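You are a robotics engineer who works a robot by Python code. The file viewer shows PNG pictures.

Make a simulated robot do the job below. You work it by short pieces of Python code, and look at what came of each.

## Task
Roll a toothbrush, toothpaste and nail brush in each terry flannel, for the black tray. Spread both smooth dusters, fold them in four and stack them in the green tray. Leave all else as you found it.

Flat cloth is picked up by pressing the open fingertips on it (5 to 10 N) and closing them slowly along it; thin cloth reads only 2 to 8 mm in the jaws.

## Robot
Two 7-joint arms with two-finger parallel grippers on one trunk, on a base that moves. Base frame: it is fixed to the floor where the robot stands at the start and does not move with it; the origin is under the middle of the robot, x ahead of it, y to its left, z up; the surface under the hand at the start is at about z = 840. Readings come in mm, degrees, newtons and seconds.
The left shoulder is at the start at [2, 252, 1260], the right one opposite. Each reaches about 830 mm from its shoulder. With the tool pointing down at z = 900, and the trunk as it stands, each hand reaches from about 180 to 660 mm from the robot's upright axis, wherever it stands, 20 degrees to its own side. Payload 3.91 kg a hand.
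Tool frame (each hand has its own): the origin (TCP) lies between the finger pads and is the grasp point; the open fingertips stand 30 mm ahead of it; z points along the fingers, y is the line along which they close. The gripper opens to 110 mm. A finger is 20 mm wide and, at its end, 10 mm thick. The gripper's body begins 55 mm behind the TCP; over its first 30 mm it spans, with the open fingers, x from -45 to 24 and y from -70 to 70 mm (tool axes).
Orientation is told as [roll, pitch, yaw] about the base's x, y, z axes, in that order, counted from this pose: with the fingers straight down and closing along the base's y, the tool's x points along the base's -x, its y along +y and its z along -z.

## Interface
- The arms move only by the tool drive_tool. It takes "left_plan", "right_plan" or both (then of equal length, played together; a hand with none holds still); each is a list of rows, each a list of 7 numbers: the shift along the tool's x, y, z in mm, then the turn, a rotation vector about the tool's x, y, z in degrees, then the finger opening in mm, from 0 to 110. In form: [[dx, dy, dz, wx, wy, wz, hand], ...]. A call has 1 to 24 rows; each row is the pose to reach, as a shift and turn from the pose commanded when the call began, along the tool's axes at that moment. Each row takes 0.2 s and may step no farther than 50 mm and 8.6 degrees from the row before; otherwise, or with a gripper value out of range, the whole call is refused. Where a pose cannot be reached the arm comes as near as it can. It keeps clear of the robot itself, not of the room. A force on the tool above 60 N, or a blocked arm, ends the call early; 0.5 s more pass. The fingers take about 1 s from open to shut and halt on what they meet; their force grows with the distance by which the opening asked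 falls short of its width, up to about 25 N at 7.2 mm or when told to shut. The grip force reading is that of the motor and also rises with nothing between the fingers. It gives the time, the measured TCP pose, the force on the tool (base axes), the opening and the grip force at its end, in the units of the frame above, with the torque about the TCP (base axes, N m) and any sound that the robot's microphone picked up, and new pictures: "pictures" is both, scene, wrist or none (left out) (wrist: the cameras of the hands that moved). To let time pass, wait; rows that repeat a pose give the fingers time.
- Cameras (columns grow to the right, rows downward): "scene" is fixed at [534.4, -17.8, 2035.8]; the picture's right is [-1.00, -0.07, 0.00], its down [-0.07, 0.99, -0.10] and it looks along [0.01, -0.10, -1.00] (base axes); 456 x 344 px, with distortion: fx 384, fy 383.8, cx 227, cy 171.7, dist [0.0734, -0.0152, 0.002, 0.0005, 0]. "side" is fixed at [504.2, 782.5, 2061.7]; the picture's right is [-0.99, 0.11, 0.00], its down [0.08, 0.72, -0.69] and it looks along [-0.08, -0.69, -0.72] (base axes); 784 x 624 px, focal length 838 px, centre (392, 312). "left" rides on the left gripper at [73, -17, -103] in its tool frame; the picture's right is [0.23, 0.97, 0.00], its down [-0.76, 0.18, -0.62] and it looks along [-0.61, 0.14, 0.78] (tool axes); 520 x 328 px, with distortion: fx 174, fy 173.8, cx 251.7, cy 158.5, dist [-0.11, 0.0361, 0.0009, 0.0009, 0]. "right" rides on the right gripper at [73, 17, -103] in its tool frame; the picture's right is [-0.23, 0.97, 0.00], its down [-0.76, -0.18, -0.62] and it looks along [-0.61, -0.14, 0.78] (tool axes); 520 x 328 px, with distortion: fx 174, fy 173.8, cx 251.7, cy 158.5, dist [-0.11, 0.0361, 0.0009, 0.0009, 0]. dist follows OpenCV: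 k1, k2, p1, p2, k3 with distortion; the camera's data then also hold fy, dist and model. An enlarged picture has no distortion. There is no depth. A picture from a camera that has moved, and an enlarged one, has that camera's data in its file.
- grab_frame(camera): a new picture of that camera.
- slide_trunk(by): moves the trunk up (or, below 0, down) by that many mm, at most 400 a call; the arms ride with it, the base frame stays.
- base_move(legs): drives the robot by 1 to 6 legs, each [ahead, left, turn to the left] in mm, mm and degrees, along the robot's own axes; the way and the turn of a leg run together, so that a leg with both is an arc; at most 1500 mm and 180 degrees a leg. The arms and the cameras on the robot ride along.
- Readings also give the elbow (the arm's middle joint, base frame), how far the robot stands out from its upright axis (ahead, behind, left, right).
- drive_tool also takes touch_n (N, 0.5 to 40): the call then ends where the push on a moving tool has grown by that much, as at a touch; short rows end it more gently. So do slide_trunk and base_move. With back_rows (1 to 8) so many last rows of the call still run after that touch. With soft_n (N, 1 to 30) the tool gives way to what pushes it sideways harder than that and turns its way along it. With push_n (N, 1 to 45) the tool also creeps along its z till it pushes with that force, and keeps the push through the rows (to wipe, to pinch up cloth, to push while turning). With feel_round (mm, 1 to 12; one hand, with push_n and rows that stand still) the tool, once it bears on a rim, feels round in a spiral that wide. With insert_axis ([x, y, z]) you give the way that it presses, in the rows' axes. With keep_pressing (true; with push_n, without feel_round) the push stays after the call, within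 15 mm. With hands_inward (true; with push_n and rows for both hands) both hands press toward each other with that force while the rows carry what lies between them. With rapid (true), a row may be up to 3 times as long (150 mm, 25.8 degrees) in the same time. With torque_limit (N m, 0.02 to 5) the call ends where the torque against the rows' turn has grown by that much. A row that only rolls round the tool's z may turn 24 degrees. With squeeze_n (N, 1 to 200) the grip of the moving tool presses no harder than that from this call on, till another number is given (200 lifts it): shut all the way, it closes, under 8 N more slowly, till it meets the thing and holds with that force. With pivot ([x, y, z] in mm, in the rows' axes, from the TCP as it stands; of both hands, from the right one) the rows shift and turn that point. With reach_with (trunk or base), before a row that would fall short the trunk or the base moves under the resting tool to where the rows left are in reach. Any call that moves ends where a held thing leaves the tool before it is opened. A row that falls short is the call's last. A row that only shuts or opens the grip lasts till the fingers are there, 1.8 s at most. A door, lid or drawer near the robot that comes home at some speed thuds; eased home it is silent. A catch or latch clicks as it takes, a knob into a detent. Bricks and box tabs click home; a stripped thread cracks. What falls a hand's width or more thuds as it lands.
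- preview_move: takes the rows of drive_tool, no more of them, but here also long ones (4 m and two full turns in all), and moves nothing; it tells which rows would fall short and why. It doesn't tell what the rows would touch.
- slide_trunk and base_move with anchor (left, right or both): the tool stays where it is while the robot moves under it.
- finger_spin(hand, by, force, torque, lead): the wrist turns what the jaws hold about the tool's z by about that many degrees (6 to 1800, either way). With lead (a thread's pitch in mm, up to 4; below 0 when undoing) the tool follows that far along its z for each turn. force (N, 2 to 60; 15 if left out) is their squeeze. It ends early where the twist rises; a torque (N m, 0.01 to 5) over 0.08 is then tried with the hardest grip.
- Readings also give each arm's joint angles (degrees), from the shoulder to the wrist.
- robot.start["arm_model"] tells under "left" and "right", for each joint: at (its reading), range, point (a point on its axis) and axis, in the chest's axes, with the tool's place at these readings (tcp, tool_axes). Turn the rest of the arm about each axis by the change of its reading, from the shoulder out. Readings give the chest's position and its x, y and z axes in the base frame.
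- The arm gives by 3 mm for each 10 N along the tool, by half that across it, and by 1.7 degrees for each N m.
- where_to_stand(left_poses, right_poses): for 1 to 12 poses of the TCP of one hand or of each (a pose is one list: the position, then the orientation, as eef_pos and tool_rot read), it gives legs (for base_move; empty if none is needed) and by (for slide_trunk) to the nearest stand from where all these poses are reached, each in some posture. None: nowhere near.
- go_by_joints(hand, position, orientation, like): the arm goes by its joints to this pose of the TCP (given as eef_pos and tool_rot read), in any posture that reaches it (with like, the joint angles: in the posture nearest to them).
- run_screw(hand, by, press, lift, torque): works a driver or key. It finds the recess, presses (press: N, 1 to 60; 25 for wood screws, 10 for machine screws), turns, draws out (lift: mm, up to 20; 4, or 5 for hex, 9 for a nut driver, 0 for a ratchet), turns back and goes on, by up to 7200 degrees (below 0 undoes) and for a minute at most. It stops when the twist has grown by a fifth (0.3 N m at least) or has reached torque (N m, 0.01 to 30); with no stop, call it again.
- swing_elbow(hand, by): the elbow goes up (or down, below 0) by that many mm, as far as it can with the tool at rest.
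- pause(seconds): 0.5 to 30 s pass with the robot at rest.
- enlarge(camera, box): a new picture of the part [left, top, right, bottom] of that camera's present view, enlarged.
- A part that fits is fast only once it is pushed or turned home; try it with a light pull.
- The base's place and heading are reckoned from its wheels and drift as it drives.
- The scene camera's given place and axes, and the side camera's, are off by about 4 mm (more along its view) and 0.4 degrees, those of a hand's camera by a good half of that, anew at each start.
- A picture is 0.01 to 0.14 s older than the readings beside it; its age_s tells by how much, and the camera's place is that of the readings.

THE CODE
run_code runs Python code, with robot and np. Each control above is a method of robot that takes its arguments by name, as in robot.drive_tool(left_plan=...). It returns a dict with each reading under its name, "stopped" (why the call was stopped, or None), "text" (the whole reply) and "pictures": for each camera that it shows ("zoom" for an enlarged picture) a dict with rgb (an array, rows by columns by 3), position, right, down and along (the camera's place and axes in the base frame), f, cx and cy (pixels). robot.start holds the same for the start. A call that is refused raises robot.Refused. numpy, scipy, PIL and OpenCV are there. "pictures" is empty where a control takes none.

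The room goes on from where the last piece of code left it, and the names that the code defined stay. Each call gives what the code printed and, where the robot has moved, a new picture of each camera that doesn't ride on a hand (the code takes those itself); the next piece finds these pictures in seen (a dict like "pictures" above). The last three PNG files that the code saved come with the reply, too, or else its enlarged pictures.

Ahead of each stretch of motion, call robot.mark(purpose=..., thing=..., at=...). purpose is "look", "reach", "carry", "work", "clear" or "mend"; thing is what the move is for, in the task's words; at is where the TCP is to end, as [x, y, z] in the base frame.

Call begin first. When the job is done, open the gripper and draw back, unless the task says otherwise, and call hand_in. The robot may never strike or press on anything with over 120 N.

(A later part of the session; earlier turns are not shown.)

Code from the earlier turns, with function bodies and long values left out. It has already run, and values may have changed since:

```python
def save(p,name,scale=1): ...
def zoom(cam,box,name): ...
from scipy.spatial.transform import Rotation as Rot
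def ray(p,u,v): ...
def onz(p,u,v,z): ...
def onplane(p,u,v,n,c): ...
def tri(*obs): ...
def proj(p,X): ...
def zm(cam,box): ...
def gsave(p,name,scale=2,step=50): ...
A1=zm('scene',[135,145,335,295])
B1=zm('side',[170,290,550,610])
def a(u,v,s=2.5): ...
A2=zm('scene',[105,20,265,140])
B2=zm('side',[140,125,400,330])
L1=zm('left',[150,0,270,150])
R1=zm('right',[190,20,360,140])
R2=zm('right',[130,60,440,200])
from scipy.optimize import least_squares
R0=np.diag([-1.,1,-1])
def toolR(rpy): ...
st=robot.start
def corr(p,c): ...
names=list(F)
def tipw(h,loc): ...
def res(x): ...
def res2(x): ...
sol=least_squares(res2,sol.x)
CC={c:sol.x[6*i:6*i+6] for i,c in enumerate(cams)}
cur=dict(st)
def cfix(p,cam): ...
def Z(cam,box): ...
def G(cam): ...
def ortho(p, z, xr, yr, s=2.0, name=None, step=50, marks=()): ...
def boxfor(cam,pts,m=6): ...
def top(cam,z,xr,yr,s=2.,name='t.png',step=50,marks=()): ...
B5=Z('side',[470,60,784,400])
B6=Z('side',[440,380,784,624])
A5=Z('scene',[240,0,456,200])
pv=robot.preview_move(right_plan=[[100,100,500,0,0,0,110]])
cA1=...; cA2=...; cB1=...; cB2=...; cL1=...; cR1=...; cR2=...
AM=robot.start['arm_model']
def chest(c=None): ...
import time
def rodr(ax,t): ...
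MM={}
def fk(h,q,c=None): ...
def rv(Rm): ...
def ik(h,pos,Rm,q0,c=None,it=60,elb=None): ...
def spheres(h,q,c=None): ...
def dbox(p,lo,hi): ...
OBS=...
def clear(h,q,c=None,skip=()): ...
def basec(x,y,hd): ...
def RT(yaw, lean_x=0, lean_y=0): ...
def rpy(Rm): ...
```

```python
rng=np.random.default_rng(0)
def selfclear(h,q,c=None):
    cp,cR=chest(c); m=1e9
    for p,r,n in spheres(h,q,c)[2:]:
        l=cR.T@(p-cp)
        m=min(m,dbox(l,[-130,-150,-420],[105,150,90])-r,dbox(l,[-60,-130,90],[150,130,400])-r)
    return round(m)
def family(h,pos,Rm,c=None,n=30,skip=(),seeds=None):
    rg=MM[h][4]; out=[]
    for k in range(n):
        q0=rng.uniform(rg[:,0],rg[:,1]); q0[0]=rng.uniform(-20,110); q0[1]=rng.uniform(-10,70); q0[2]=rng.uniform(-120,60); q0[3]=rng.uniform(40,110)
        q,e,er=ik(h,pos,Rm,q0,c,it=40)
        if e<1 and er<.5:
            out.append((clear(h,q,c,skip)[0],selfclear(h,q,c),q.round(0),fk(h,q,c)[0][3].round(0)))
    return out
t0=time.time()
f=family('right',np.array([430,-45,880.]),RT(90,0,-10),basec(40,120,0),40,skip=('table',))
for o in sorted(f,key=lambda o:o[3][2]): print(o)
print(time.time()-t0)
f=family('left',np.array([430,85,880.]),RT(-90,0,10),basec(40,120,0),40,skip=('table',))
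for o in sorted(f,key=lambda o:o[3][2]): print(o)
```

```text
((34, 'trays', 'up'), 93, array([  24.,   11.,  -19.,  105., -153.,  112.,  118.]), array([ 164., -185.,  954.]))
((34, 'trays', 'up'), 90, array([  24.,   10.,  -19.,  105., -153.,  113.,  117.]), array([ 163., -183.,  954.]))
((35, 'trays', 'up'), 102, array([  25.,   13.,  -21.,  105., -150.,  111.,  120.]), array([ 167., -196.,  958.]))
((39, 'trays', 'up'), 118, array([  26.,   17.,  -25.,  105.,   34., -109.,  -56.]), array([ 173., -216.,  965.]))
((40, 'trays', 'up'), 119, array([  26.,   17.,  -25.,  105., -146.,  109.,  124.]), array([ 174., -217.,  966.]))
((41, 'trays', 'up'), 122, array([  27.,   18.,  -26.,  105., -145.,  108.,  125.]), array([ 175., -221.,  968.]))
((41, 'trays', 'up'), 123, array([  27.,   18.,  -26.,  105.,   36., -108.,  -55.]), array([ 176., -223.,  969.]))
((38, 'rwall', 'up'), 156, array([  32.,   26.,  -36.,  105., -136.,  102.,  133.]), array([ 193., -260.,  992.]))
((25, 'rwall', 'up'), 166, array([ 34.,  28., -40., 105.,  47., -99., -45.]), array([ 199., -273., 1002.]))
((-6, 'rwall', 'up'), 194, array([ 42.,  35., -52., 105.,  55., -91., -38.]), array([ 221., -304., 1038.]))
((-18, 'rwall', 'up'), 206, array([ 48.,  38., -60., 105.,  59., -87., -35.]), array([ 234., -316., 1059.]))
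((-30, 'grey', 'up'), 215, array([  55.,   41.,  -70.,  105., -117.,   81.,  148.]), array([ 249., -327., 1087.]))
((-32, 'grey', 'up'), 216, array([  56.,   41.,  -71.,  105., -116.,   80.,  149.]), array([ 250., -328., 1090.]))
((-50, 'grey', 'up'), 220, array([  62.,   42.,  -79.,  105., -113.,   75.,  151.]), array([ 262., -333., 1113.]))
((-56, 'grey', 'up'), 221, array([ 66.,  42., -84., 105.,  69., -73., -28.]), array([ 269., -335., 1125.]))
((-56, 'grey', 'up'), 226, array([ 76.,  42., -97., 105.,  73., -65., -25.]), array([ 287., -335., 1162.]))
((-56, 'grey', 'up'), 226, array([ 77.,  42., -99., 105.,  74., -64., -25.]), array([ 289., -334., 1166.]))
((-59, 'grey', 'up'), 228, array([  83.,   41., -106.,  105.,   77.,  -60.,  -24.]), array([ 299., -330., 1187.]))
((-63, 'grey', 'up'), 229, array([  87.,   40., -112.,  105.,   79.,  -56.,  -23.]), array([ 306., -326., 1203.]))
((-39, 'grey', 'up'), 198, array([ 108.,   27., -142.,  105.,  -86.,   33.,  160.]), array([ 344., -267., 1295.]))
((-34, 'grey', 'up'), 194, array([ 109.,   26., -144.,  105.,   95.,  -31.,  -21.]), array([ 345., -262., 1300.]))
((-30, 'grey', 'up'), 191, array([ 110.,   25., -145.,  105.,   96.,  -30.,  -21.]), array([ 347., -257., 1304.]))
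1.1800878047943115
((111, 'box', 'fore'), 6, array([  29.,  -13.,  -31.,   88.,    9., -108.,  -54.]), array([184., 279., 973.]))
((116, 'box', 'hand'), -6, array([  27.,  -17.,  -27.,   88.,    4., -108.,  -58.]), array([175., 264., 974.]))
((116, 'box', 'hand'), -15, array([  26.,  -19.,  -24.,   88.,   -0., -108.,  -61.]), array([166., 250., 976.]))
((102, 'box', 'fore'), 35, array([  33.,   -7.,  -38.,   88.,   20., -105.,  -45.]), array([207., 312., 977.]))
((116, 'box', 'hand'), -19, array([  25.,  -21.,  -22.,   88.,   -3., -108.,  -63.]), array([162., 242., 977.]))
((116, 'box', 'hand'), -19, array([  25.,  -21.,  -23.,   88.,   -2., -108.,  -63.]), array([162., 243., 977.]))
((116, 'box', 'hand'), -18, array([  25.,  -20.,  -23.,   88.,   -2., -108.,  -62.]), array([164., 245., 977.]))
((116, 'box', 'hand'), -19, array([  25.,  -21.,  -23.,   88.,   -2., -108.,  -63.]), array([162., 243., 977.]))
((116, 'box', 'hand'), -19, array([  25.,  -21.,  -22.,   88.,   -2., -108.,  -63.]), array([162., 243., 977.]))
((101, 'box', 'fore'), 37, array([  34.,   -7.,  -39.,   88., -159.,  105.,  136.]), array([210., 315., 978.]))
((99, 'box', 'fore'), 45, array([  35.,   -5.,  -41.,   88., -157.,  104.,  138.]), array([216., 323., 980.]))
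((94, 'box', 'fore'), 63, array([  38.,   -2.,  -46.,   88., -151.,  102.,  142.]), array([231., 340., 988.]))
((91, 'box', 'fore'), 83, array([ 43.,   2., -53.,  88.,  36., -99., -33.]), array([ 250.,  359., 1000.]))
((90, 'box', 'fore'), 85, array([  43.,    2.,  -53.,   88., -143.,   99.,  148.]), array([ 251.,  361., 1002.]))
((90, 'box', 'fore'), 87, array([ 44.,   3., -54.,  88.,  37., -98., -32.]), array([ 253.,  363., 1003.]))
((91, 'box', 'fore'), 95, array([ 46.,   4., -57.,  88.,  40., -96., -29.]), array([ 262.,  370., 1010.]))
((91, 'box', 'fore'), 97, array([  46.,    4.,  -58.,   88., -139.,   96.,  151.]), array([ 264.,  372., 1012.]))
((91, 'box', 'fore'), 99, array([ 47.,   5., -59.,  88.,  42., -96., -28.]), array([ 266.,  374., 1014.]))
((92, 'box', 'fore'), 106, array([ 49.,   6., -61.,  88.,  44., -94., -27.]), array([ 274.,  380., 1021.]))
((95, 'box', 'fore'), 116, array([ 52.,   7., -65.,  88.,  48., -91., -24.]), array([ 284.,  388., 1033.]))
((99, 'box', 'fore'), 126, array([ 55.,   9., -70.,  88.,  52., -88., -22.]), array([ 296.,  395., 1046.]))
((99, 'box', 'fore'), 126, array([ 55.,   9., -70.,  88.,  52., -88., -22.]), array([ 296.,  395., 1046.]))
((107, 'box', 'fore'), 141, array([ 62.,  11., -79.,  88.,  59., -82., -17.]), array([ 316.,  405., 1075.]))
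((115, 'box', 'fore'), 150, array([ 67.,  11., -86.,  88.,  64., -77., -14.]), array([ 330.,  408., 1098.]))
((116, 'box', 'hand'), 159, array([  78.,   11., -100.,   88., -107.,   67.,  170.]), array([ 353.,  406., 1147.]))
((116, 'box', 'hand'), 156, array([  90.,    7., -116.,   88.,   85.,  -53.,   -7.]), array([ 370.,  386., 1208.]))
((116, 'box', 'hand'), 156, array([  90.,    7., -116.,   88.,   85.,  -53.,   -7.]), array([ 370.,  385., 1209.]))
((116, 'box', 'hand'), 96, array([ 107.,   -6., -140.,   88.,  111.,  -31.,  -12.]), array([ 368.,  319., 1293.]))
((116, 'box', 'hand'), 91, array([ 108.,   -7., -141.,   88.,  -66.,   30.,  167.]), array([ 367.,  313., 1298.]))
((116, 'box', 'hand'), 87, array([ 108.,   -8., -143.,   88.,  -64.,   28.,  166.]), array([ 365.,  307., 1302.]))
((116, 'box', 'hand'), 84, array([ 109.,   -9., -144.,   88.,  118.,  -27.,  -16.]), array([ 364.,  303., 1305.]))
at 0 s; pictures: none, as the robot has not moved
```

```python
KP=[('right','toothbr',[612,-60,869],RT(90,-12,0)),('right','nailbr',[680,-127,868],RT(0,-32,0)),('right','nailput',[426,70,872],RT(-90,0,-32)),
('left','paste',[640,125,868],RT(0,-25,0)),('left','pasteput',[426,-20,872],RT(-90,0,25)),
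('right','hem',[530,-65,870],RT(90,0,0)),('left','hem',[530,105,870],RT(-90,0,0)),
('right','roll0',[440,-45,872],RT(90,20,-10)),('left','roll0',[440,85,872],RT(-90,20,10)),
('right','roll1',[380,-45,890],RT(90,-45,-10)),('left','roll1',[380,85,890],RT(-90,-45,10)),
('right','near',[270,-75,870],RT(90,0,0)),('left','near',[270,115,870],RT(-90,0,0)),
('right','tray',[380,-285,880],RT(0,0,20)),('right','green',[640,-260,885],RT(0,-30,10))]
for b in[(40,120,0),(55,170,-10),(60,200,-15)]:
    c=basec(*b); print(b)
    for h,n,p,Rm in KP:
        f=family(h,np.array(p,float),Rm,c,16,skip=('table',) if n not in('tray','green') else('table','trays'))
        ok=[o for o in f if o[0][0]>10 and o[1]>10]
        if not f: print('  ',h,n,'none'); continue
        best=max(f,key=lambda o:min(o[0][0],o[1]))
        print('  ',h,n,len(ok),len(f),best[0],best[1],'j4',best[2][3],'elbow z ok',(min(o[3][2] for o in ok),max(o[3][2] for o in ok)) if ok else None)
```

```text
(40, 120, 0)
   right toothbr 0 13 (5, 'teal', 'wrist') 59 j4 64.0 elbow z ok None
   right nailbr 0 10 (2, 'teal', 'wrist') 137 j4 59.0 elbow z ok None
   right nailput 2 7 (33, 'trays', 'up') 70 j4 100.0 elbow z ok (np.float64(949.0), np.float64(953.0))
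   left paste 12 12 (18, 'teal', 'wrist') 66 j4 44.0 elbow z ok (np.float64(1060.0), np.float64(1211.0))
   left pasteput 6 6 (128, 'box', 'fore') 124 j4 76.0 elbow z ok (np.float64(1008.0), np.float64(1269.0))
   right hem 6 11 (47, 'teal', 'wrist') 38 j4 79.0 elbow z ok (np.float64(997.0), np.float64(1023.0))
   left hem 14 14 (47, 'teal', 'wrist') 135 j4 56.0 elbow z ok (np.float64(1039.0), np.float64(1229.0))
   right roll0 4 8 (34, 'grey', 'up') 150 j4 85.0 elbow z ok (np.float64(1013.0), np.float64(1029.0))
   left roll0 12 12 (73, 'teal', 'wrist') 145 j4 66.0 elbow z ok (np.float64(1024.0), np.float64(1258.0))
   right roll1 0 4 (45, 'trays', 'hand') -29 j4 131.0 elbow z ok None
   left roll1 7 13 (131, 'counter', 'hand') 82 j4 113.0 elbow z ok (np.float64(934.0), np.float64(1204.0))
   right near 0 7 (4, 'rwall', 'up') 82 j4 133.0 elbow z ok None
   left near 11 11 (143, 'counter', 'hand') 99 j4 114.0 elbow z ok (np.float64(969.0), np.float64(1335.0))
   right tray 0 13 (33, 'grey', 'wrist') -15 j4 113.0 elbow z ok None
   right green 5 11 (29, 'yellow', 'wrist') 88 j4 70.0 elbow z ok (np.float64(1009.0), np.float64(1033.0))
(55, 170, -10)
   right toothbr 0 12 (5, 'teal', 'wrist') 167 j4 54.0 elbow z ok None
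   right nailbr 0 13 (2, 'teal', 'wrist') 172 j4 45.0 elbow z ok None
   right nailput 4 8 (56, 'trays', 'up') 117 j4 95.0 elbow z ok (np.float64(958.0), np.float64(1058.0))
   left paste 12 12 (18, 'teal', 'wrist') 150 j4 58.0 elbow z ok (np.float64(1029.0), np.float64(1239.0))
   left pasteput 7 8 (140, 'trays', 'hand') 135 j4 79.0 elbow z ok (np.float64(989.0), np.float64(1252.0))
   right hem 5 8 (47, 'teal', 'wrist') 110 j4 71.0 elbow z ok (np.float64(1013.0), np.float64(1060.0))
   left hem 9 9 (47, 'teal', 'wrist') 148 j4 66.0 elbow z ok (np.float64(1017.0), np.float64(1249.0))
   right roll0 3 8 (38, 'grey', 'up') 161 j4 78.0 elbow z ok (np.float64(1046.0), np.float64(1069.0))
   left roll0 10 10 (73, 'teal', 'wrist') 113 j4 74.0 elbow z ok (np.float64(1010.0), np.float64(1265.0))
   right roll1 3 7 (45, 'trays', 'hand') 62 j4 128.0 elbow z ok (np.float64(932.0), np.float64(944.0))
   left roll1 5 9 (100, 'box', 'up') 73 j4 111.0 elbow z ok (np.float64(935.0), np.float64(1177.0))
   right near 6 7 (51, 'rwall', 'up') 100 j4 130.0 elbow z ok (np.float64(972.0), np.float64(1001.0))
   left near 7 7 (120, 'box', 'up') 91 j4 114.0 elbow z ok (np.float64(996.0), np.float64(1314.0))
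   right tray 2 11 (33, 'grey', 'wrist') 111 j4 104.0 elbow z ok (np.float64(948.0), np.float64(952.0))
   right green 6 13 (29, 'yellow', 'wrist') 101 j4 55.0 elbow z ok (np.float64(1037.0), np.float64(1068.0))
(60, 200, -15)
   right toothbr 0 10 (5, 'teal', 'wrist') 85 j4 46.0 elbow z ok None
   right nailbr 0 15 (2, 'teal', 'wrist') 140 j4 30.0 elbow z ok None
   right nailput 6 13 (79, 'trays', 'up') 138 j4 92.0 elbow z ok (np.float64(954.0), np.float64(1275.0))
   left paste 11 11 (18, 'teal', 'wrist') 143 j4 61.0 elbow z ok (np.float64(1019.0), np.float64(1244.0))
   left pasteput 8 11 (140, 'trays', 'hand') 141 j4 79.0 elbow z ok (np.float64(983.0), np.float64(1259.0))
   right hem 7 8 (47, 'teal', 'wrist') 53 j4 65.0 elbow z ok (np.float64(1025.0), np.float64(1234.0))
   left hem 5 5 (47, 'teal', 'wrist') 91 j4 68.0 elbow z ok (np.float64(1012.0), np.float64(1266.0))
   right roll0 8 11 (67, 'trays', 'hand') 151 j4 72.0 elbow z ok (np.float64(1047.0), np.float64(1263.0))
   left roll0 10 10 (73, 'teal', 'wrist') 158 j4 76.0 elbow z ok (np.float64(990.0), np.float64(1246.0))
   right roll1 4 9 (45, 'trays', 'hand') 103 j4 125.0 elbow z ok (np.float64(929.0), np.float64(1013.0))
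   left roll1 4 12 (131, 'counter', 'hand') 77 j4 109.0 elbow z ok (np.float64(939.0), np.float64(1254.0))
   right near 5 8 (74, 'rwall', 'up') 118 j4 127.0 elbow z ok (np.float64(980.0), np.float64(1016.0))
   left near 7 7 (82, 'box', 'up') 94 j4 111.0 elbow z ok (np.float64(985.0), np.float64(1311.0))
   right tray 8 13 (33, 'grey', 'wrist') 121 j4 97.0 elbow z ok (np.float64(954.0), np.float64(992.0))
   right green 5 11 (29, 'yellow', 'wrist') 119 j4 42.0 elbow z ok (np.float64(1068.0), np.float64(1098.0))
at 0 s; pictures: none, as the robot has not moved
```

```python
def upd(r,show=True):
    global cur
    for k,v in r.items():
        if k not in('pictures','text','stopped'): cur[k]=v
    if show:
        s='t=%.1f stop=%s'%(r.get('time',-1),r.get('stopped'))
        for h in('left','right'):
            if h+'_eef_pos' in r: s+='\n %s p=%s rpy=%s w=%s gf=%s F=%s q=%s el=%s clr=%s'%(h[0],r[h+'_eef_pos'],r[h+'_tool_rot'],r[h+'_width'],r[h+'_gripper_force'],r[h+'_contact_force'],np.round(r[h+'_joint angles']).astype(int).tolist(),np.round(r[h+'_elbow']).astype(int).tolist(),clear(h,r[h+'_joint angles'],skip=('table',))[:2])
        extra=[ln for ln in r['text'].split('\n') if not ln.startswith(('time','left_','right_','trunk travel','robot x','stands out','chest '))]
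        print(s,extra if extra else '')
    return r
robot.mark(purpose='reach',thing='toothpaste and nail brush',at=[490,-40,1445])
r=upd(robot.base_move(legs=[[52,194,-12]]))
print(r['robot x, y, heading'],r['chest position'],r['chest axes'],r['stands out'])
L2=Z('left',[90,0,300,140]); gsave(L2,'a1.png',2.5)
R3=Z('right',[150,0,360,140]); gsave(R3,'a2.png',2.5)
```

```text
t=7.9 stop=stopped in leg 1: the robot was blocked (base on something outside, ahead, 0.10 m up); the commanded pose is now the measured one
 l p=[474.4, 243.8, 1395.9] rpy=[-0.5, -0.1, -8.7] w=110.0 gf=0.1 F=[0.0, -0.5, 0.6] q=[153, 26, -117, 82, -42, 100, -132] el=[294, 484, 1510] clr=[(212, 'bwall', 'wrist'), (269, 'brail', 'hand')]
 r p=[488.1, -64.1, 1444.4] rpy=[-0.2, 0.5, -8.8] w=110.0 gf=0.1 F=[0.1, 0.5, 0.2] q=[151, 7, -130, 49, -32, 108, -149] el=[218, -157, 1520] clr=[(128, 'rrail_s', 'up'), (130, 'rrail', 'up')] ['stops so far: 1', 'stopped in leg 1: the robot was blocked (base on something outside, ahead, 0.10 m up); the commanded pose is now the measured one']
[48.5, 142.3, -9.1] [34.1, 147.1, 1262.7] [[0.9805, -0.1558, -0.12], [0.1569, 0.9876, -0.0008], [0.1186, -0.018, 0.9928]] [520.0, 280.0, 450.0, 350.0]
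at 8 s; pictures: scene, side, a1.png, a2.png
```

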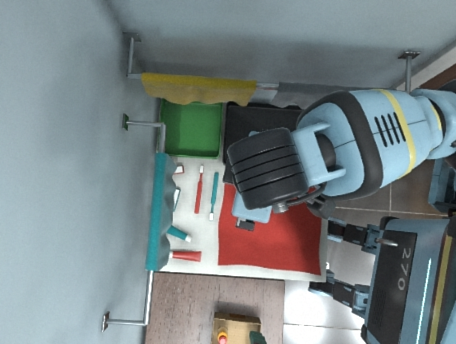

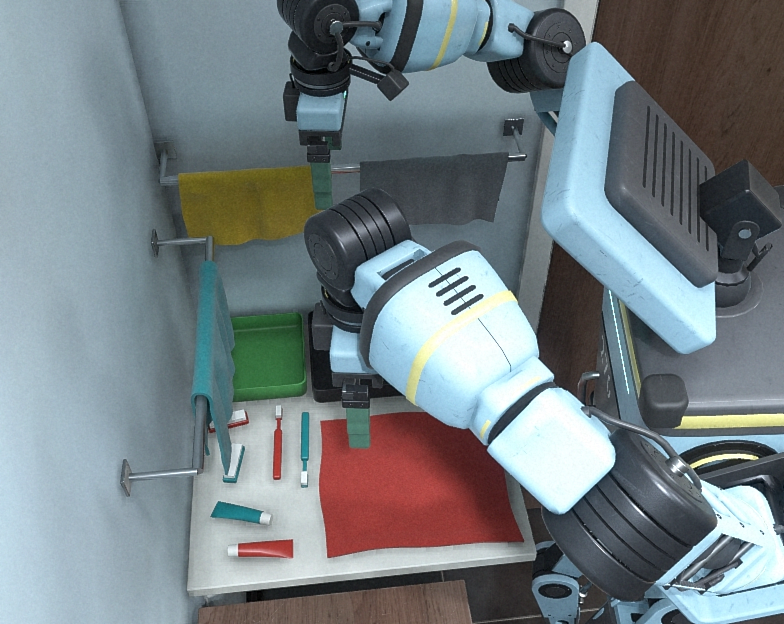

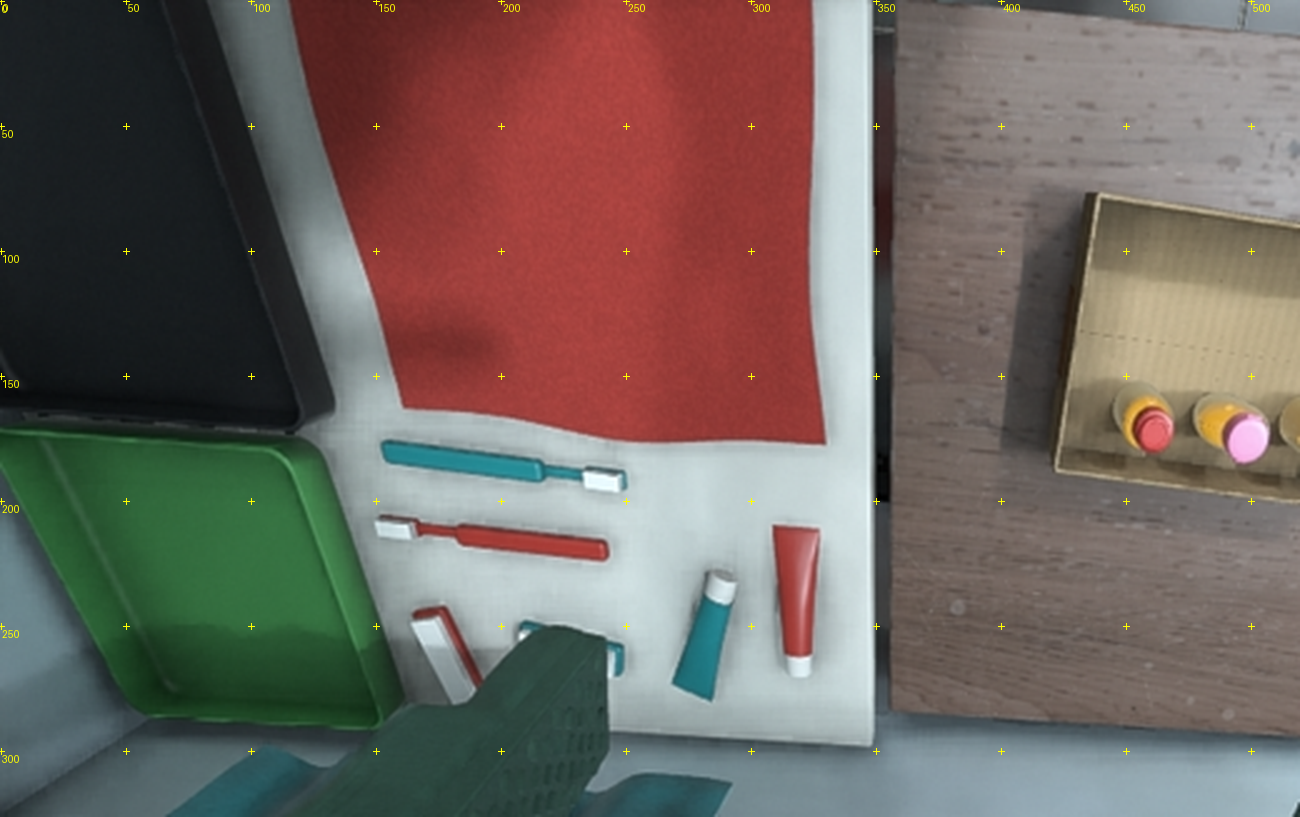

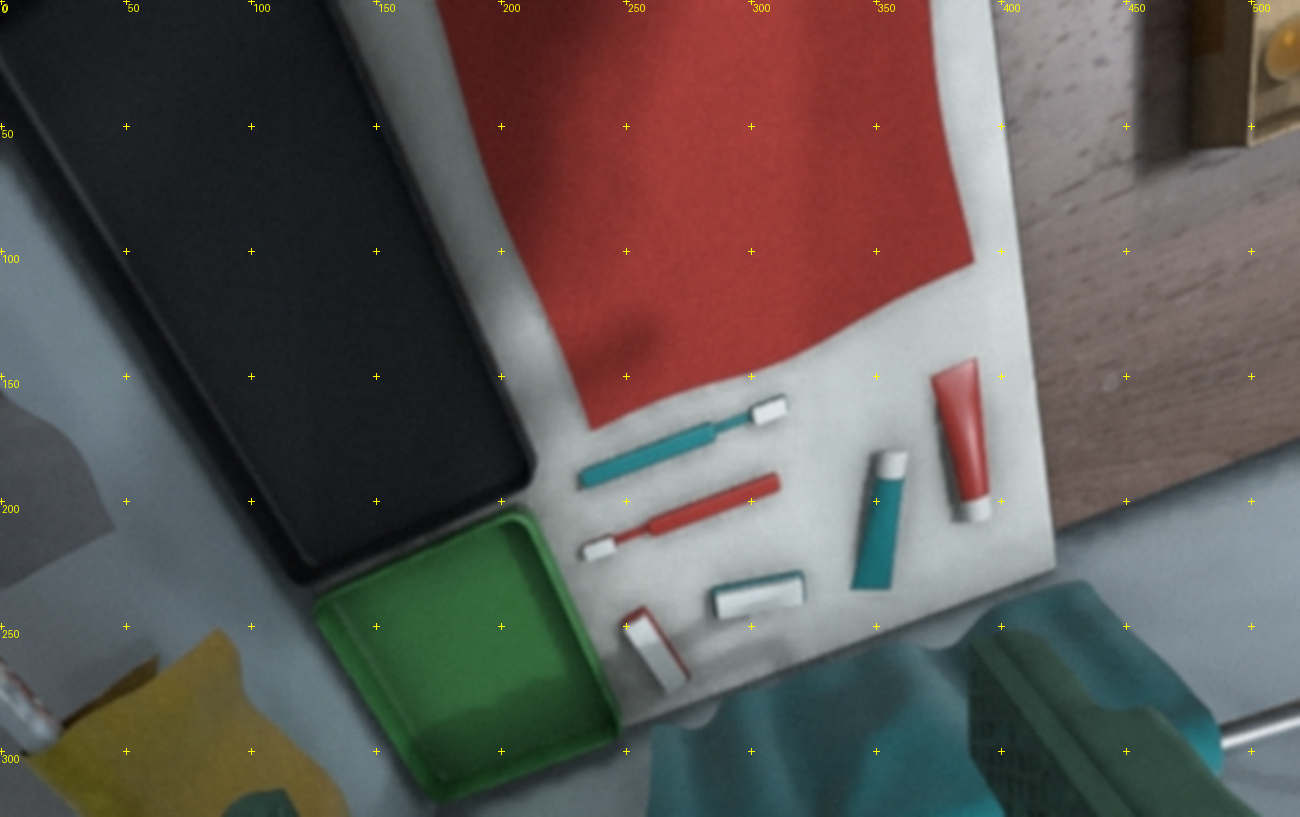

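```python
PW=dict(zip(names,sol.x[24:].reshape(-1,3)))
obs=[(L2,{'c_fr':(403,407),'c_fl':(826,444),'pe1':(773,525),'pe2':(820,528),'rbr':(395,529),'tbr':(602,481),'tab_fl':(874,744),'tp1':(672,684),'tp2':(712,701)}),
(R3,{'c_fr':(592,430),'c_fl':(974,262),'pe1':(931,376),'pe2':(976,357),'rbr':(599,549),'tbr':(769,410),'tab_fl':(1056,567),'tp1':(851,588),'tp2':(891,589)})]
for p,o in obs:
    print([ (onz(p,*a(*uv),PW[n][2])-PW[n])[:2].round(1).tolist() for n,uv in o.items()])
def tf(X,x): 
    Rz=rodr([0,0,1],np.radians(x[2])); c=np.array([450,0,0.]); return (np.array(X)-c)@Rz.T+c+[x[0],x[1],0]
def rr(x):
    return np.concatenate([(onz(p,*a(*uv),PW[n][2])-tf(PW[n],x))[:2] for p,o in obs for n,uv in o.items()])
s=least_squares(rr,[0,0,0]); print(s.x,np.abs(s.fun).mean())
```

```text
[[-0.8, -2.7], [-1.2, -1.2], [-1.2, -1.2], [-1.5, -1.0], [-0.7, -1.5], [-0.8, -1.3], [-2.1, 0.5], [-0.3, -2.5], [-0.2, -0.9]]
[[-2.4, -0.1], [-1.8, -2.5], [-2.0, -1.0], [-1.9, -2.5], [-2.1, -1.7], [-2.6, -1.7], [-1.5, -2.2], [-2.9, -1.9], [-2.4, -0.2]]
[-1.51166432 -1.63057522  0.07015829] 0.6817204660838081
at 8 s; pictures: none, as the robot has not moved
```

```python
for c in('scene','side'): CC[c]=CC[c]+np.array([-1.5,-1.6,0,0,0,0])
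sh=lambda p:corr(p,np.array([-1.5,-1.6,0,0,0,0]))
oR1=sh(cR1); oB1=sh(cB1); oL1=sh(cL1)
print('red nail top corners',tri((oR1,*a(552,603)),(R3,*a(624,623)),(L2,*a(412,622))),tri((oR1,*a(579,594)),(R3,*a(645,613)),(L2,*a(439,617))))
top('right',858,(540,760),(-180,170),3.2,'a1.png',step=20)
top('side',846,(540,760),(-180,170),3.2,'a2.png',step=20)
def jline(h,q0,q1,n=20,skip=('table',)):
    q0=np.array(q0,float);q1=np.array(q1,float); a0=fk(h,q0)[0][7]; a1=fk(h,q1)[0][7]; u=(a1-a0)/np.linalg.norm(a1-a0)
    for t in np.linspace(0,1,n+1):
        q=q0+(q1-q0)*t; P=fk(h,q)[0]; d=P[7]-a0
        print('%.2f'%t,P[7].round(0),'el',P[3].round(0),'dev',round(np.linalg.norm(d-u*(d@u))),clear(h,q,skip=skip)[:2],selfclear(h,q))
Rtb=RT(88,-14,0); Ptb=np.array([611,-55,869.])
pre=Ptb+[-40,0,90]
qr,e,er=ik('right',pre,Rtb,[60,20,-50,70,50,-90,-30],elb=[270,-200,1060]); print(qr.round(0),e,er)
jline('right',cur['right_joint angles'],qr,10)
Rp=RT(0,-23,0); Pp=np.array([640,124,868.]); prel=Pp+[-70,30,100]
ql,e,er=ik('left',prel,Rp,[60,4,-57,70,50,-80,40],elb=[400,400,1080]); print(ql.round(0),e,er)
jline('left',cur['left_joint angles'],ql,10)
```

```text
red nail top corners (array([ 667.1, -144.2,  856. ]), [1.6, 3.7, 2.7]) (array([ 665.6, -126.2,  852.9]), [1.7, 2.4, 0.7])
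[ 56.  13. -44.  81.  34. -98. -57.] 0.00012221992253030222 1.5610553561325194e-05
0.00 [ 488.  -64. 1444.] el [ 219. -156. 1520.] dev 0 [(128, 'rrail_s', 'up'), (130, 'rrail', 'up')] 79
0.10 [ 543.   25. 1388.] el [ 256. -163. 1484.] dev 98 [(114, 'rrail_s', 'up'), (115, 'grey', 'up')] 87
0.20 [ 576.  109. 1363.] el [ 286. -169. 1443.] dev 186 [(95, 'grey', 'up'), (97, 'rrail', 'up')] 99
0.30 [ 606.  165. 1363.] el [ 310. -175. 1399.] dev 249 [(77, 'grey', 'up'), (82, 'rrail', 'up')] 113
0.40 [ 643.  183. 1369.] el [ 327. -180. 1351.] dev 282 [(53, 'grey', 'up'), (59, 'rrail', 'up')] 126
0.50 [ 686.  163. 1357.] el [ 336. -185. 1301.] dev 288 [(23, 'grey', 'up'), (31, 'rrail', 'up')] 137
0.60 [ 723.  118. 1311.] el [ 337. -189. 1250.] dev 275 [(15, 'grey', 'up'), (20, 'teal', 'hand')] 153
0.70 [ 738.   63. 1232.] el [ 331. -193. 1200.] dev 243 [(-53, 'teal', 'hand'), (-40, 'brail', 'hand')] 165
0.80 [ 717.   13. 1132.] el [ 316. -196. 1151.] dev 187 [(-47, 'teal', 'hand'), (-14, 'brail', 'hand')] 163
0.90 [ 659.  -26. 1035.] el [ 294. -199. 1104.] dev 104 [(-22, 'teal', 'hand'), (20, 'grey', 'up')] 156
1.00 [571. -55. 959.] el [ 265. -200. 1062.] dev 0 [(28, 'teal', 'hand'), (36, 'grey', 'up')] 146
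[ 61.  19. -62.  93.  34. -96.  67.] 0.0017851436212128569 0.0002157707597134552
0.00 [ 475.  244. 1396.] el [ 295.  485. 1510.] dev 0 [(212, 'bwall', 'wrist'), (269, 'brail', 'hand')] 112
0.10 [ 481.  150. 1361.] el [ 331.  474. 1480.] dev 85 [(190, 'bwall', 'wrist'), (219, 'teal', 'hand')] 132
0.20 [ 482.   68. 1353.] el [ 362.  464. 1445.] dev 164 [(174, 'bwall', 'wrist'), (188, 'teal', 'hand')] 153
0.30 [ 493.    9. 1362.] el [ 388.  455. 1405.] dev 223 [(161, 'teal', 'hand'), (164, 'bwall', 'wrist')] 165
0.40 [ 523.  -24. 1371.] el [ 407.  448. 1362.] dev 259 [(126, 'teal', 'hand'), (141, 'brail', 'hand')] 169
0.50 [ 572.  -30. 1362.] el [ 419.  441. 1316.] dev 272 [(86, 'teal', 'hand'), (101, 'brail', 'hand')] 174
0.60 [ 624.  -14. 1322.] el [ 424.  436. 1268.] dev 266 [(43, 'teal', 'hand'), (54, 'brail', 'hand')] 181
0.70 [ 663.   18. 1247.] el [ 422.  433. 1219.] dev 238 [(4, 'teal', 'hand'), (19, 'brail', 'hand')] 187
0.80 [ 669.   59. 1151.] el [ 413.  431. 1171.] dev 185 [(-14, 'teal', 'hand'), (4, 'brail', 'hand')] 184
0.90 [ 637.  106. 1050.] el [ 396.  430. 1125.] dev 103 [(13, 'teal', 'hand'), (78, 'brail', 'hand')] 176
1.00 [570. 154. 968.] el [ 373.  430. 1081.] dev 0 [(63, 'teal', 'hand'), (111, 'brail', 'wrist')] 164
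at 8 s; pictures: a1.png, a2.png
```

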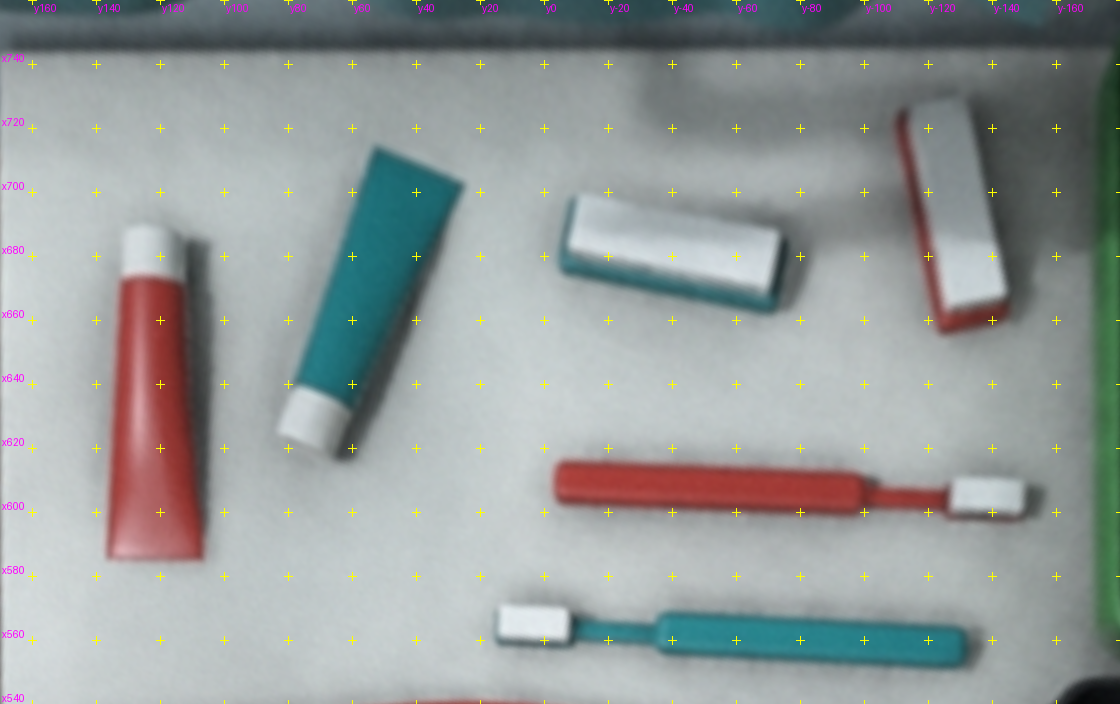

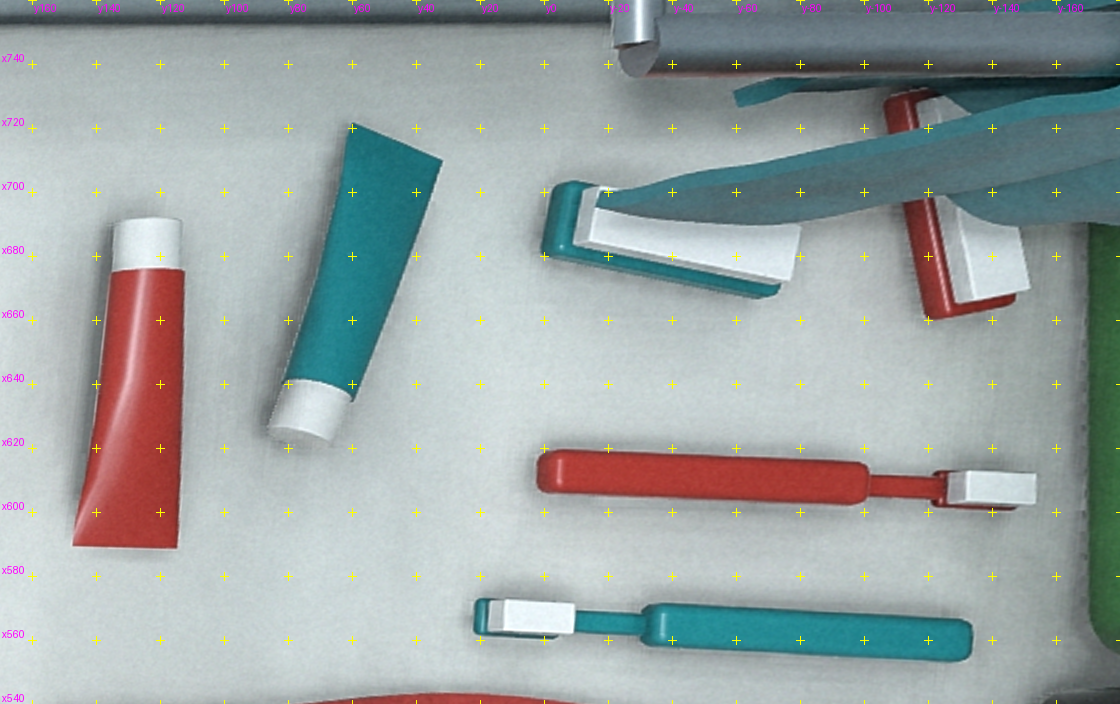

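```python
from scipy.optimize import minimize
def armarm(ql,qr):
    A=spheres('left',ql);B=spheres('right',qr)
    return round(min(np.linalg.norm(p-q)-r-s for p,r,_ in A for q,s,_ in B))
def evalline(h,q0,q1,qo,n=8):
    a0=fk(h,q0)[0][7]; a1=fk(h,q1)[0][7]; u=(a1-a0)/np.linalg.norm(a1-a0); dev=0; cl=1e9; L=0; prev=a0; zmin=1e9
    for t in np.linspace(0,1,n+1)[1:]:
        q=q0+(q1-q0)*t; P=fk(h,q)[0]; d=P[7]-a0; dev=max(dev,np.linalg.norm(d-u*(d@u))); L+=np.linalg.norm(P[7]-prev); prev=P[7]
        tipc=min(dbox(P[7],*OBS[k])-70 for k in('teal','brail','grey','yellow','rrail'))
        cl=min(cl,clear(h,q)[0][0],tipc,selfclear(h,q),armarm(q,qo) if h=='left' else armarm(qo,q))
    return dev,cl,L
def search(h,qg,qo,N=500):
    q0=np.array(cur[h+'_joint angles']); best=None; rg=MM[h][4]; Pg,Rg,_=fk(h,qg)
    m=np.array(qg)+[-15,0,0,25,0,45,-30]; sd=np.array([15,10,15,12,25,20,30.])
    for it in range(6):
        C=[]
        for k in range(N//6):
            q=np.clip(m+sd*rng.standard_normal(7),rg[:,0]+8,rg[:,1]-8); q[5]=min(q[5],-30)
            dev,cl,L=evalline(h,q0,q,qo); P,Rr,_=fk(h,q)
            cost=L+np.linalg.norm(P[7]-Pg[7])+2*np.degrees(np.linalg.norm(rv(Rr@Rg.T)))+10*max(0,dev-175)+10*max(0,45-cl)+3*max(0,P[3][2]-1060)
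            C.append((cost,q,dev,cl,L))
        C.sort(key=lambda c:c[0]); E=np.array([c[1] for c in C[:12]]); m=E.mean(0); sd=E.std(0)+1.5
        if best is None or C[0][0]<best[0]: best=C[0]
    return best
t0=time.time()
br=search('right',qr,np.array(cur['left_joint angles']),900); print(br,time.time()-t0)
jline('right',cur['right_joint angles'],br[1],8); print(fk('right',br[1])[1].round(2))
```

```text
(np.float64(1059.3713733945492), array([ 41.49469064,   4.27679155, -50.25671456, 102.81440797,
        21.02382546, -45.98413976, -36.29118905]), np.float64(174.83246190289157), 44, np.float64(640.9598505805783)) 46.18581795692444
0.00 [ 488.  -64. 1444.] el [ 219. -156. 1520.] dev 0 [(128, 'rrail_s', 'up'), (130, 'rrail', 'up')] 79
0.12 [ 530.   44. 1338.] el [ 272. -159. 1466.] dev 38 [(108, 'grey', 'up'), (109, 'rrail', 'up')] 87
0.25 [ 528.  152. 1270.] el [ 311. -161. 1402.] dev 77 [(84, 'grey', 'up'), (90, 'rrail', 'up')] 103
0.38 [ 514.  237. 1245.] el [ 336. -162. 1331.] dev 131 [(57, 'grey', 'up'), (64, 'rrail', 'up')] 118
0.50 [ 510.  284. 1243.] el [ 344. -160. 1257.] dev 170 [(44, 'grey', 'up'), (52, 'rrail', 'up')] 136
0.62 [ 524.  295. 1239.] el [ 335. -158. 1183.] dev 175 [(46, 'grey', 'up'), (76, 'rrail', 'up')] 150
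0.75 [ 545.  276. 1210.] el [ 310. -153. 1113.] dev 144 [(57, 'grey', 'up'), (64, 'teal', 'hand')] 138
0.88 [ 554.  240. 1152.] el [ 270. -147. 1050.] dev 83 [(79, 'grey', 'up'), (86, 'teal', 'hand')] 117
1.00 [ 534.  198. 1073.] el [ 217. -139.  997.] dev 0 [(64, 'trays', 'up'), (102, 'grey', 'up')] 88
[[ 0.37 -0.61  0.7 ]
 [-0.66  0.36  0.66]
 [-0.65 -0.71 -0.27]]
at 8 s; pictures: none, as the robot has not moved
```

```python
cmd={h:(np.array(cur[h+'_eef_pos'],float),toolR(cur[h+'_tool_rot']),110.) for h in('left','right')}
def meas(h): return np.array(cur[h+'_eef_pos'],float),toolR(cur[h+'_tool_rot'])
def path(h,wps,v=38.,w=7.5,n=None,start=None,smooth=True):
    # wps: list of (pos,R,opening); returns poses per row, corners rounded
    K=[start or cmd[h]]+[(np.array(p,float),R_,float(o)) for p,R_,o in wps]
    cost=[max(np.linalg.norm(b[0]-a_[0])/v,np.degrees(np.linalg.norm(rv(b[1]@a_[1].T)))/w,abs(b[2]-a_[2])/25,1e-3) for a_,b in zip(K,K[1:])]
    S=np.r_[0,np.cumsum(cost)]; N=n or max(1,int(np.ceil(S[-1]-1e-6))); out=[]
    for k in range(1,N+1):
        s=S[-1]*k/N; i=min(np.searchsorted(S,s-1e-9)-1,len(cost)-1); t=(s-S[i])/cost[i]; A_,B_=K[i],K[i+1]
        out.append((A_[0]+(B_[0]-A_[0])*t,Rot.from_rotvec(rv(B_[1]@A_[1].T)*t).as_matrix()@A_[1],A_[2]+(B_[2]-A_[2])*t))
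    return out
def rows(h,poses,base=None):
    p0,R_0,_=base or cmd[h]
    return [[float(x) for x in np.r_[R_0.T@(p-p0),np.degrees(rv(R_0.T@R_)),np.clip(o,0,110)]] for p,R_,o in poses]
def sim(L=None,R=None,skip=('table',),every=0,q=None):
    q=dict(q or {h:np.array(cur[h+'_joint angles']) for h in('left','right')}); n=max(len(L or []),len(R or [])); worst={}; aa=1e9
    for k in range(n):
        for h,Pl in(('left',L),('right',R)):
            if not Pl: continue
            p,R_,_=Pl[min(k,len(Pl)-1)]; q[h],e,er=ik(h,p,R_,q[h],it=15)
            c=clear(h,q[h],skip=skip)[0]; w=worst.setdefault(h,dict(c=(1e9,),s=1e9,e=0))
            w['c']=min(w['c'],c+(k,)); w['s']=min(w['s'],selfclear(h,q[h])); w['e']=max(w['e'],round(e+er,1))
            if every and k%every==0: print(k,h,q[h].round(0),fk(h,q[h])[0][3].round(0),c)
        aa=min(aa,armarm(q['left'],q['right']))
    for h in worst: print('sim',h,worst[h],q[h].round(0),fk(h,q[h])[0][3].round(0))
    print('sim arm-arm',aa); return q
def prev(L=None,R=None):
    n=max(len(L or []),len(R or [])); idx=sorted(set(np.linspace(0,n-1,min(n,24)).round().astype(int))); kw={}
    for h,Pl in(('left',L),('right',R)):
        if Pl: kw[h+'_plan']=rows(h,[Pl[min(k,len(Pl)-1)] for k in idx])
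    t=robot.preview_move(**kw)['text']; print('preview:',t); return t
def go(L=None,R=None,show=True,**kw):
    n=max(len(L or []),len(R or [])); nch=int(np.ceil(n/24)); b=np.linspace(0,n,nch+1).round().astype(int)
    for i0,i1 in zip(b,b[1:]):
        args={}; ends={}
        for h,Pl in(('left',L),('right',R)):
            if Pl:
                seg=[Pl[min(k,len(Pl)-1)] for k in range(i0,i1)]; args[h+'_plan']=rows(h,seg); ends[h]=seg[-1]
        r=robot.drive_tool(**args,**kw); upd(r,show and (i1==n or r['stopped'] is not None))
        for h in ends:
            p,R_=meas(h); off=np.linalg.norm(p-ends[h][0])
            if r['stopped'] or 'push_n' in kw or off>6: cmd[h]=(p,R_,ends[h][2])
            else: cmd[h]=ends[h]
        if r['stopped']:
            for h in cmd:
                if h not in ends: cmd[h]=meas(h)+(cmd[h][2],)
            return r
    return r
def byjoints(h,q):
    P,Rr,_=fk(h,q); r=upd(robot.go_by_joints(hand=h,position=P[7].tolist(),orientation=rpy(Rr).tolist(),like=[float(x) for x in q]))
    cmd[h]=meas(h)+(cmd[h][2],); return r
t0=time.time()
bl=search('left',ql,qr,720); print(bl,time.time()-t0)
jline('left',cur['left_joint angles'],bl[1],8); print(fk('left',bl[1])[1].round(2))
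```

```text
(np.float64(720.0508611215903), array([ 45.35578295,  40.15071916, -66.74899932, 118.27448716,
        -4.68893553, -36.57599393,  95.86062177]), np.float64(155.55011647887287), np.float64(52.47701474143105), np.float64(525.6628485887189)) 31.867156267166138
0.00 [ 475.  244. 1396.] el [ 295.  485. 1510.] dev 0 [(212, 'bwall', 'wrist'), (269, 'brail', 'hand')] 112
0.12 [ 480.  170. 1322.] el [ 345.  486. 1460.] dev 50 [(178, 'bwall', 'wrist'), (184, 'teal', 'hand')] 150
0.25 [ 470.  107. 1271.] el [ 381.  489. 1401.] dev 98 [(124, 'teal', 'hand'), (141, 'brail', 'hand')] 178
0.38 [ 461.   60. 1242.] el [ 402.  494. 1337.] dev 136 [(99, 'teal', 'hand'), (109, 'brail', 'wrist')] 194
0.50 [ 465.   33. 1222.] el [ 409.  502. 1270.] dev 156 [(72, 'teal', 'hand'), (86, 'brail', 'wrist')] 200
0.62 [ 482.   28. 1197.] el [ 401.  512. 1206.] dev 151 [(55, 'teal', 'hand'), (75, 'brail', 'hand')] 210
0.75 [ 506.   43. 1155.] el [ 378.  525. 1146.] dev 122 [(100, 'teal', 'hand'), (125, 'brail', 'hand')] 209
0.88 [ 523.   78. 1092.] el [ 344.  539. 1095.] dev 72 [(102, 'teal', 'hand'), (121, 'box', 'fore')] 185
1.00 [ 517.  128. 1014.] el [ 300.  556. 1054.] dev 0 [(88, 'box', 'fore'), (145, 'teal', 'hand')] 157
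[[-0.59  0.46  0.66]
 [-0.27  0.66 -0.7 ]
 [-0.76 -0.59 -0.26]]
at 8 s; pictures: none, as the robot has not moved
```

```python
robot.mark(purpose='reach',thing='red toothbrush',at=[608,-55,869])
r=byjoints('right',br[1])
Rtb=RT(88,-14,0); Ptb=np.array([609,-55,869.])
PR=path('right',[([530,60,1010],Rot.from_rotvec(0.55*rv(Rtb@cmd['right'][1].T)).as_matrix()@cmd['right'][1],70),(Ptb+[-22,0,60],Rtb,32)])
print(len(PR)); sim(R=PR,every=2); prev(R=PR)
```

```text
t=12.2 stop=None
 l p=[473.2, 243.7, 1396.2] rpy=[-0.5, -0.2, -8.7] w=110.0 gf=0.0 F=[0.2, -0.1, -0.2] q=[153, 26, -117, 82, -42, 100, -132] el=[294, 485, 1510] clr=[(213, 'bwall', 'wrist'), (270, 'teal', 'hand')]
 r p=[533.8, 198.3, 1073.6] rpy=[-68.8, -40.9, 119.1] w=110.0 gf=0.0 F=[0.6, 0.5, -0.2] q=[64, 15, -76, 102, 12, -38, 1] el=[279, -208, 1086] clr=[(22, 'grey', 'up'), (84, 'rrail', 'up')] ['stops so far: 1']
9
0 right [ 68.  19. -79. 105.  21. -42.  -1.] [ 283. -230. 1108.] (-6, 'grey', 'up')
2 right [ 75.  25. -84. 106.  37. -49.  -7.] [ 286. -263. 1149.] (-57, 'grey', 'up')
4 right [ 81.  28. -88. 104.  51. -56. -14.] [ 285. -280. 1177.] (-70, 'grey', 'up')
6 right [ 84.  26. -92.  91.  63. -61. -27.] [ 294. -271. 1189.] (-67, 'grey', 'up')
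8 right [ 84.  21. -96.  73.  71. -67. -40.] [ 309. -244. 1188.] (-40, 'grey', 'up')
sim right {'c': (-72, 'grey', 'up', 5), 's': 171, 'e': 0} [ 84.  21. -96.  73.  71. -67. -40.] [ 309. -244. 1188.]
sim arm-arm 279
preview: every row is in reach
at 12 s; pictures: scene, side
```

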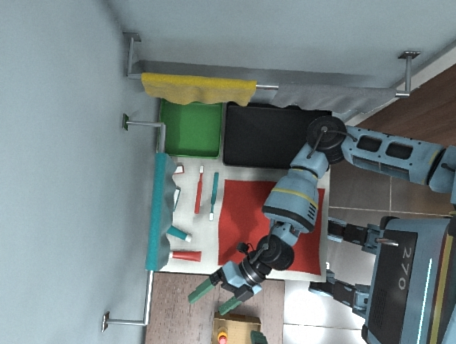

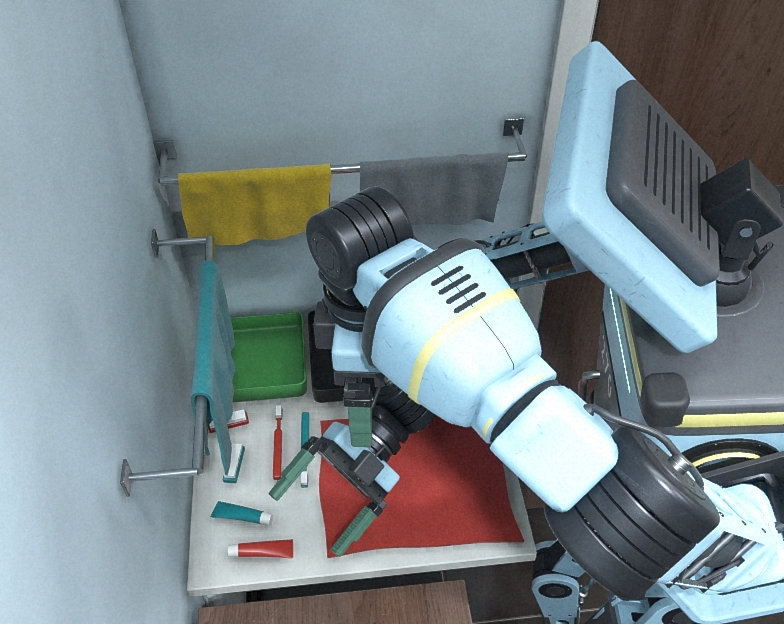

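```python
p,R_=meas('right')
for ez in(1000,970,950):
    q,e,er=ik('right',p,R_,cur['right_joint angles'],elb=[215-(1000-ez)*1.2,-140+(1000-ez)*1.3,ez],it=80)
    print(q.round(0),fk('right',q)[0][3].round(0),clear('right',q),selfclear('right',q))
    sim(R=PR,q={'left':np.array(cur['left_joint angles']),'right':q})
```

```text
[ 42.   4. -51. 103.  21. -46. -36.] [ 217. -140.  998.] [(65, 'trays', 'up'), (101, 'grey', 'up'), (102, 'table', 'up')] 89
sim right {'c': (17, 'grey', 'up', 7), 's': 105, 'e': 0} [ 62.  15. -56.  73.  43. -87. -53.] [ 277. -213. 1086.]
sim arm-arm 279
[ 34.  -3. -41. 103.  22. -50. -51.] [188. -94. 976.] [(62, 'trays', 'up'), (82, 'table', 'up'), (115, 'teal', 'hand')] 48
sim right {'c': (26, 'teal', 'hand', 8), 's': 61, 'e': 0} [ 55.  10. -42.  73.  31. -93. -61.] [ 266. -182. 1056.]
sim arm-arm 279
[ 30.  -8. -35. 103.  22. -53. -59.] [172. -64. 969.] [(78, 'table', 'up'), (79, 'trays', 'up'), (115, 'teal', 'hand')] 21
sim right {'c': (26, 'teal', 'hand', 8), 's': 34, 'e': 0} [ 52.   6. -35.  73.  23. -95. -66.] [ 260. -162. 1042.]
sim arm-arm 279
at 12 s; pictures: none, as the robot has not moved
```

```python
r=upd(robot.swing_elbow(hand='right',by=-105))
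cmd['right']=meas('right')+(110.,)
PR=path('right',[([530,60,1010],Rot.from_rotvec(0.55*rv(Rtb@cmd['right'][1].T)).as_matrix()@cmd['right'][1],70),(Ptb+[-22,0,60],Rtb,32)])
q=sim(R=PR)
if cur['right_elbow'][2]<1000:
    r=go(R=PR[:5]); sim(R=PR[5:])
```

```text
t=13.7 stop=None
 l p=[473.1, 243.5, 1396.2] rpy=[-0.4, -0.2, -8.7] w=110.0 gf=0.1 F=[0.2, 0.0, 0.4] q=[153, 26, -117, 82, -42, 100, -132] el=[294, 485, 1510] clr=[(213, 'bwall', 'wrist'), (269, 'teal', 'hand')]
 r p=[534.5, 197.9, 1073.1] rpy=[-68.9, -40.6, 119.1] w=110.0 gf=0.0 F=[0.1, 0.2, 0.4] q=[37, 0, -45, 102, 22, -48, -45] el=[200, -113, 984] clr=[(58, 'trays', 'up'), (114, 'teal', 'hand')] ['stops so far: 1']
sim right {'c': (26, 'teal', 'hand', 8), 's': 80, 'e': 0} [ 57.  12. -48.  73.  36. -91. -58.] [ 270. -195. 1067.]
sim arm-arm 279
t=15.2 stop=None
 l p=[473.2, 243.6, 1396.1] rpy=[-0.4, -0.2, -8.7] w=110.0 gf=0.1 F=[0.0, -0.3, -0.4] q=[153, 26, -117, 82, -42, 100, -132] el=[294, 485, 1510] clr=[(213, 'bwall', 'wrist'), (270, 'brail', 'hand')]
 r p=[530.5, 56.6, 1007.4] rpy=[-32.8, -21.3, 95.5] w=69.0 gf=0.0 F=[0.0, 0.4, -0.2] q=[46, 12, -43, 104, 33, -83, -46] el=[226, -192, 1017] clr=[(64, 'grey', 'up'), (83, 'trays', 'up')] ["right joints allow a turn about the tool's z of: [90.0, -220.0]", 'stops so far: 1']
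sim right {'c': (26, 'teal', 'hand', 3), 's': 134, 'e': 0} [ 57.  12. -47.  73.  35. -91. -58.] [ 270. -195. 1066.]
sim arm-arm 299
at 15 s; pictures: scene, side
```

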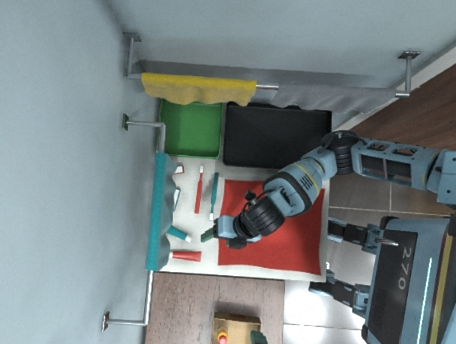

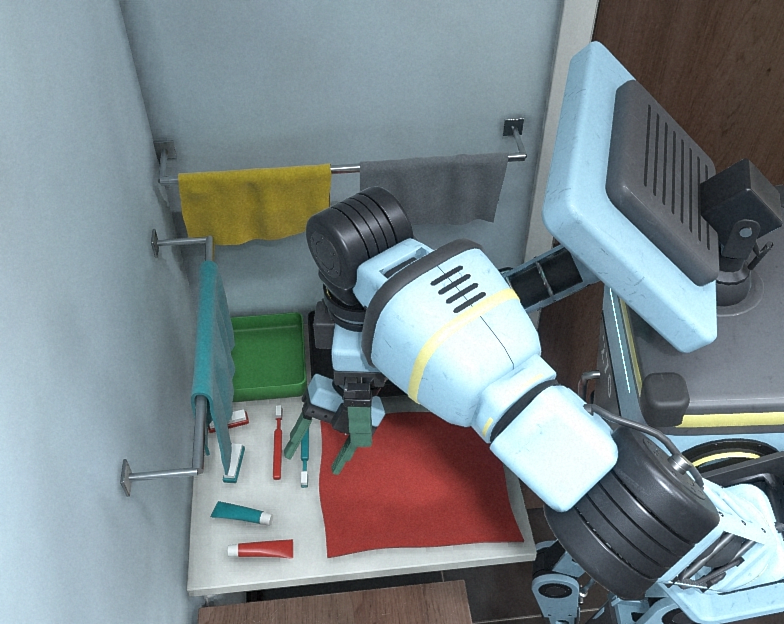

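```python
r=go(R=PR[5:])
pR=G('right'); gsave(pR,'a1.png',2)
top('right',846,(540,740),(-180,60),4,'a2.png',step=20)
```

```text
t=16.5 stop=None
 l p=[473.4, 243.8, 1396.1] rpy=[-0.4, -0.2, -8.7] w=110.0 gf=0.1 F=[-0.3, -0.2, 0.3] q=[153, 26, -117, 82, -42, 100, -132] el=[294, 485, 1510] clr=[(213, 'bwall', 'wrist'), (270, 'brail', 'hand')]
 r p=[586.2, -54.0, 928.8] rpy=[-13.8, -0.7, 87.9] w=31.8 gf=0.1 F=[-0.2, 0.2, 0.2] q=[57, 12, -48, 73, 36, -91, -58] el=[270, -195, 1066] clr=[(26, 'teal', 'hand'), (38, 'grey', 'up')] ["right joints allow a turn about the tool's z of: [190.0, -130.0]", 'stops so far: 1']
at 16 s; pictures: scene, side, a1.png, a2.png
```

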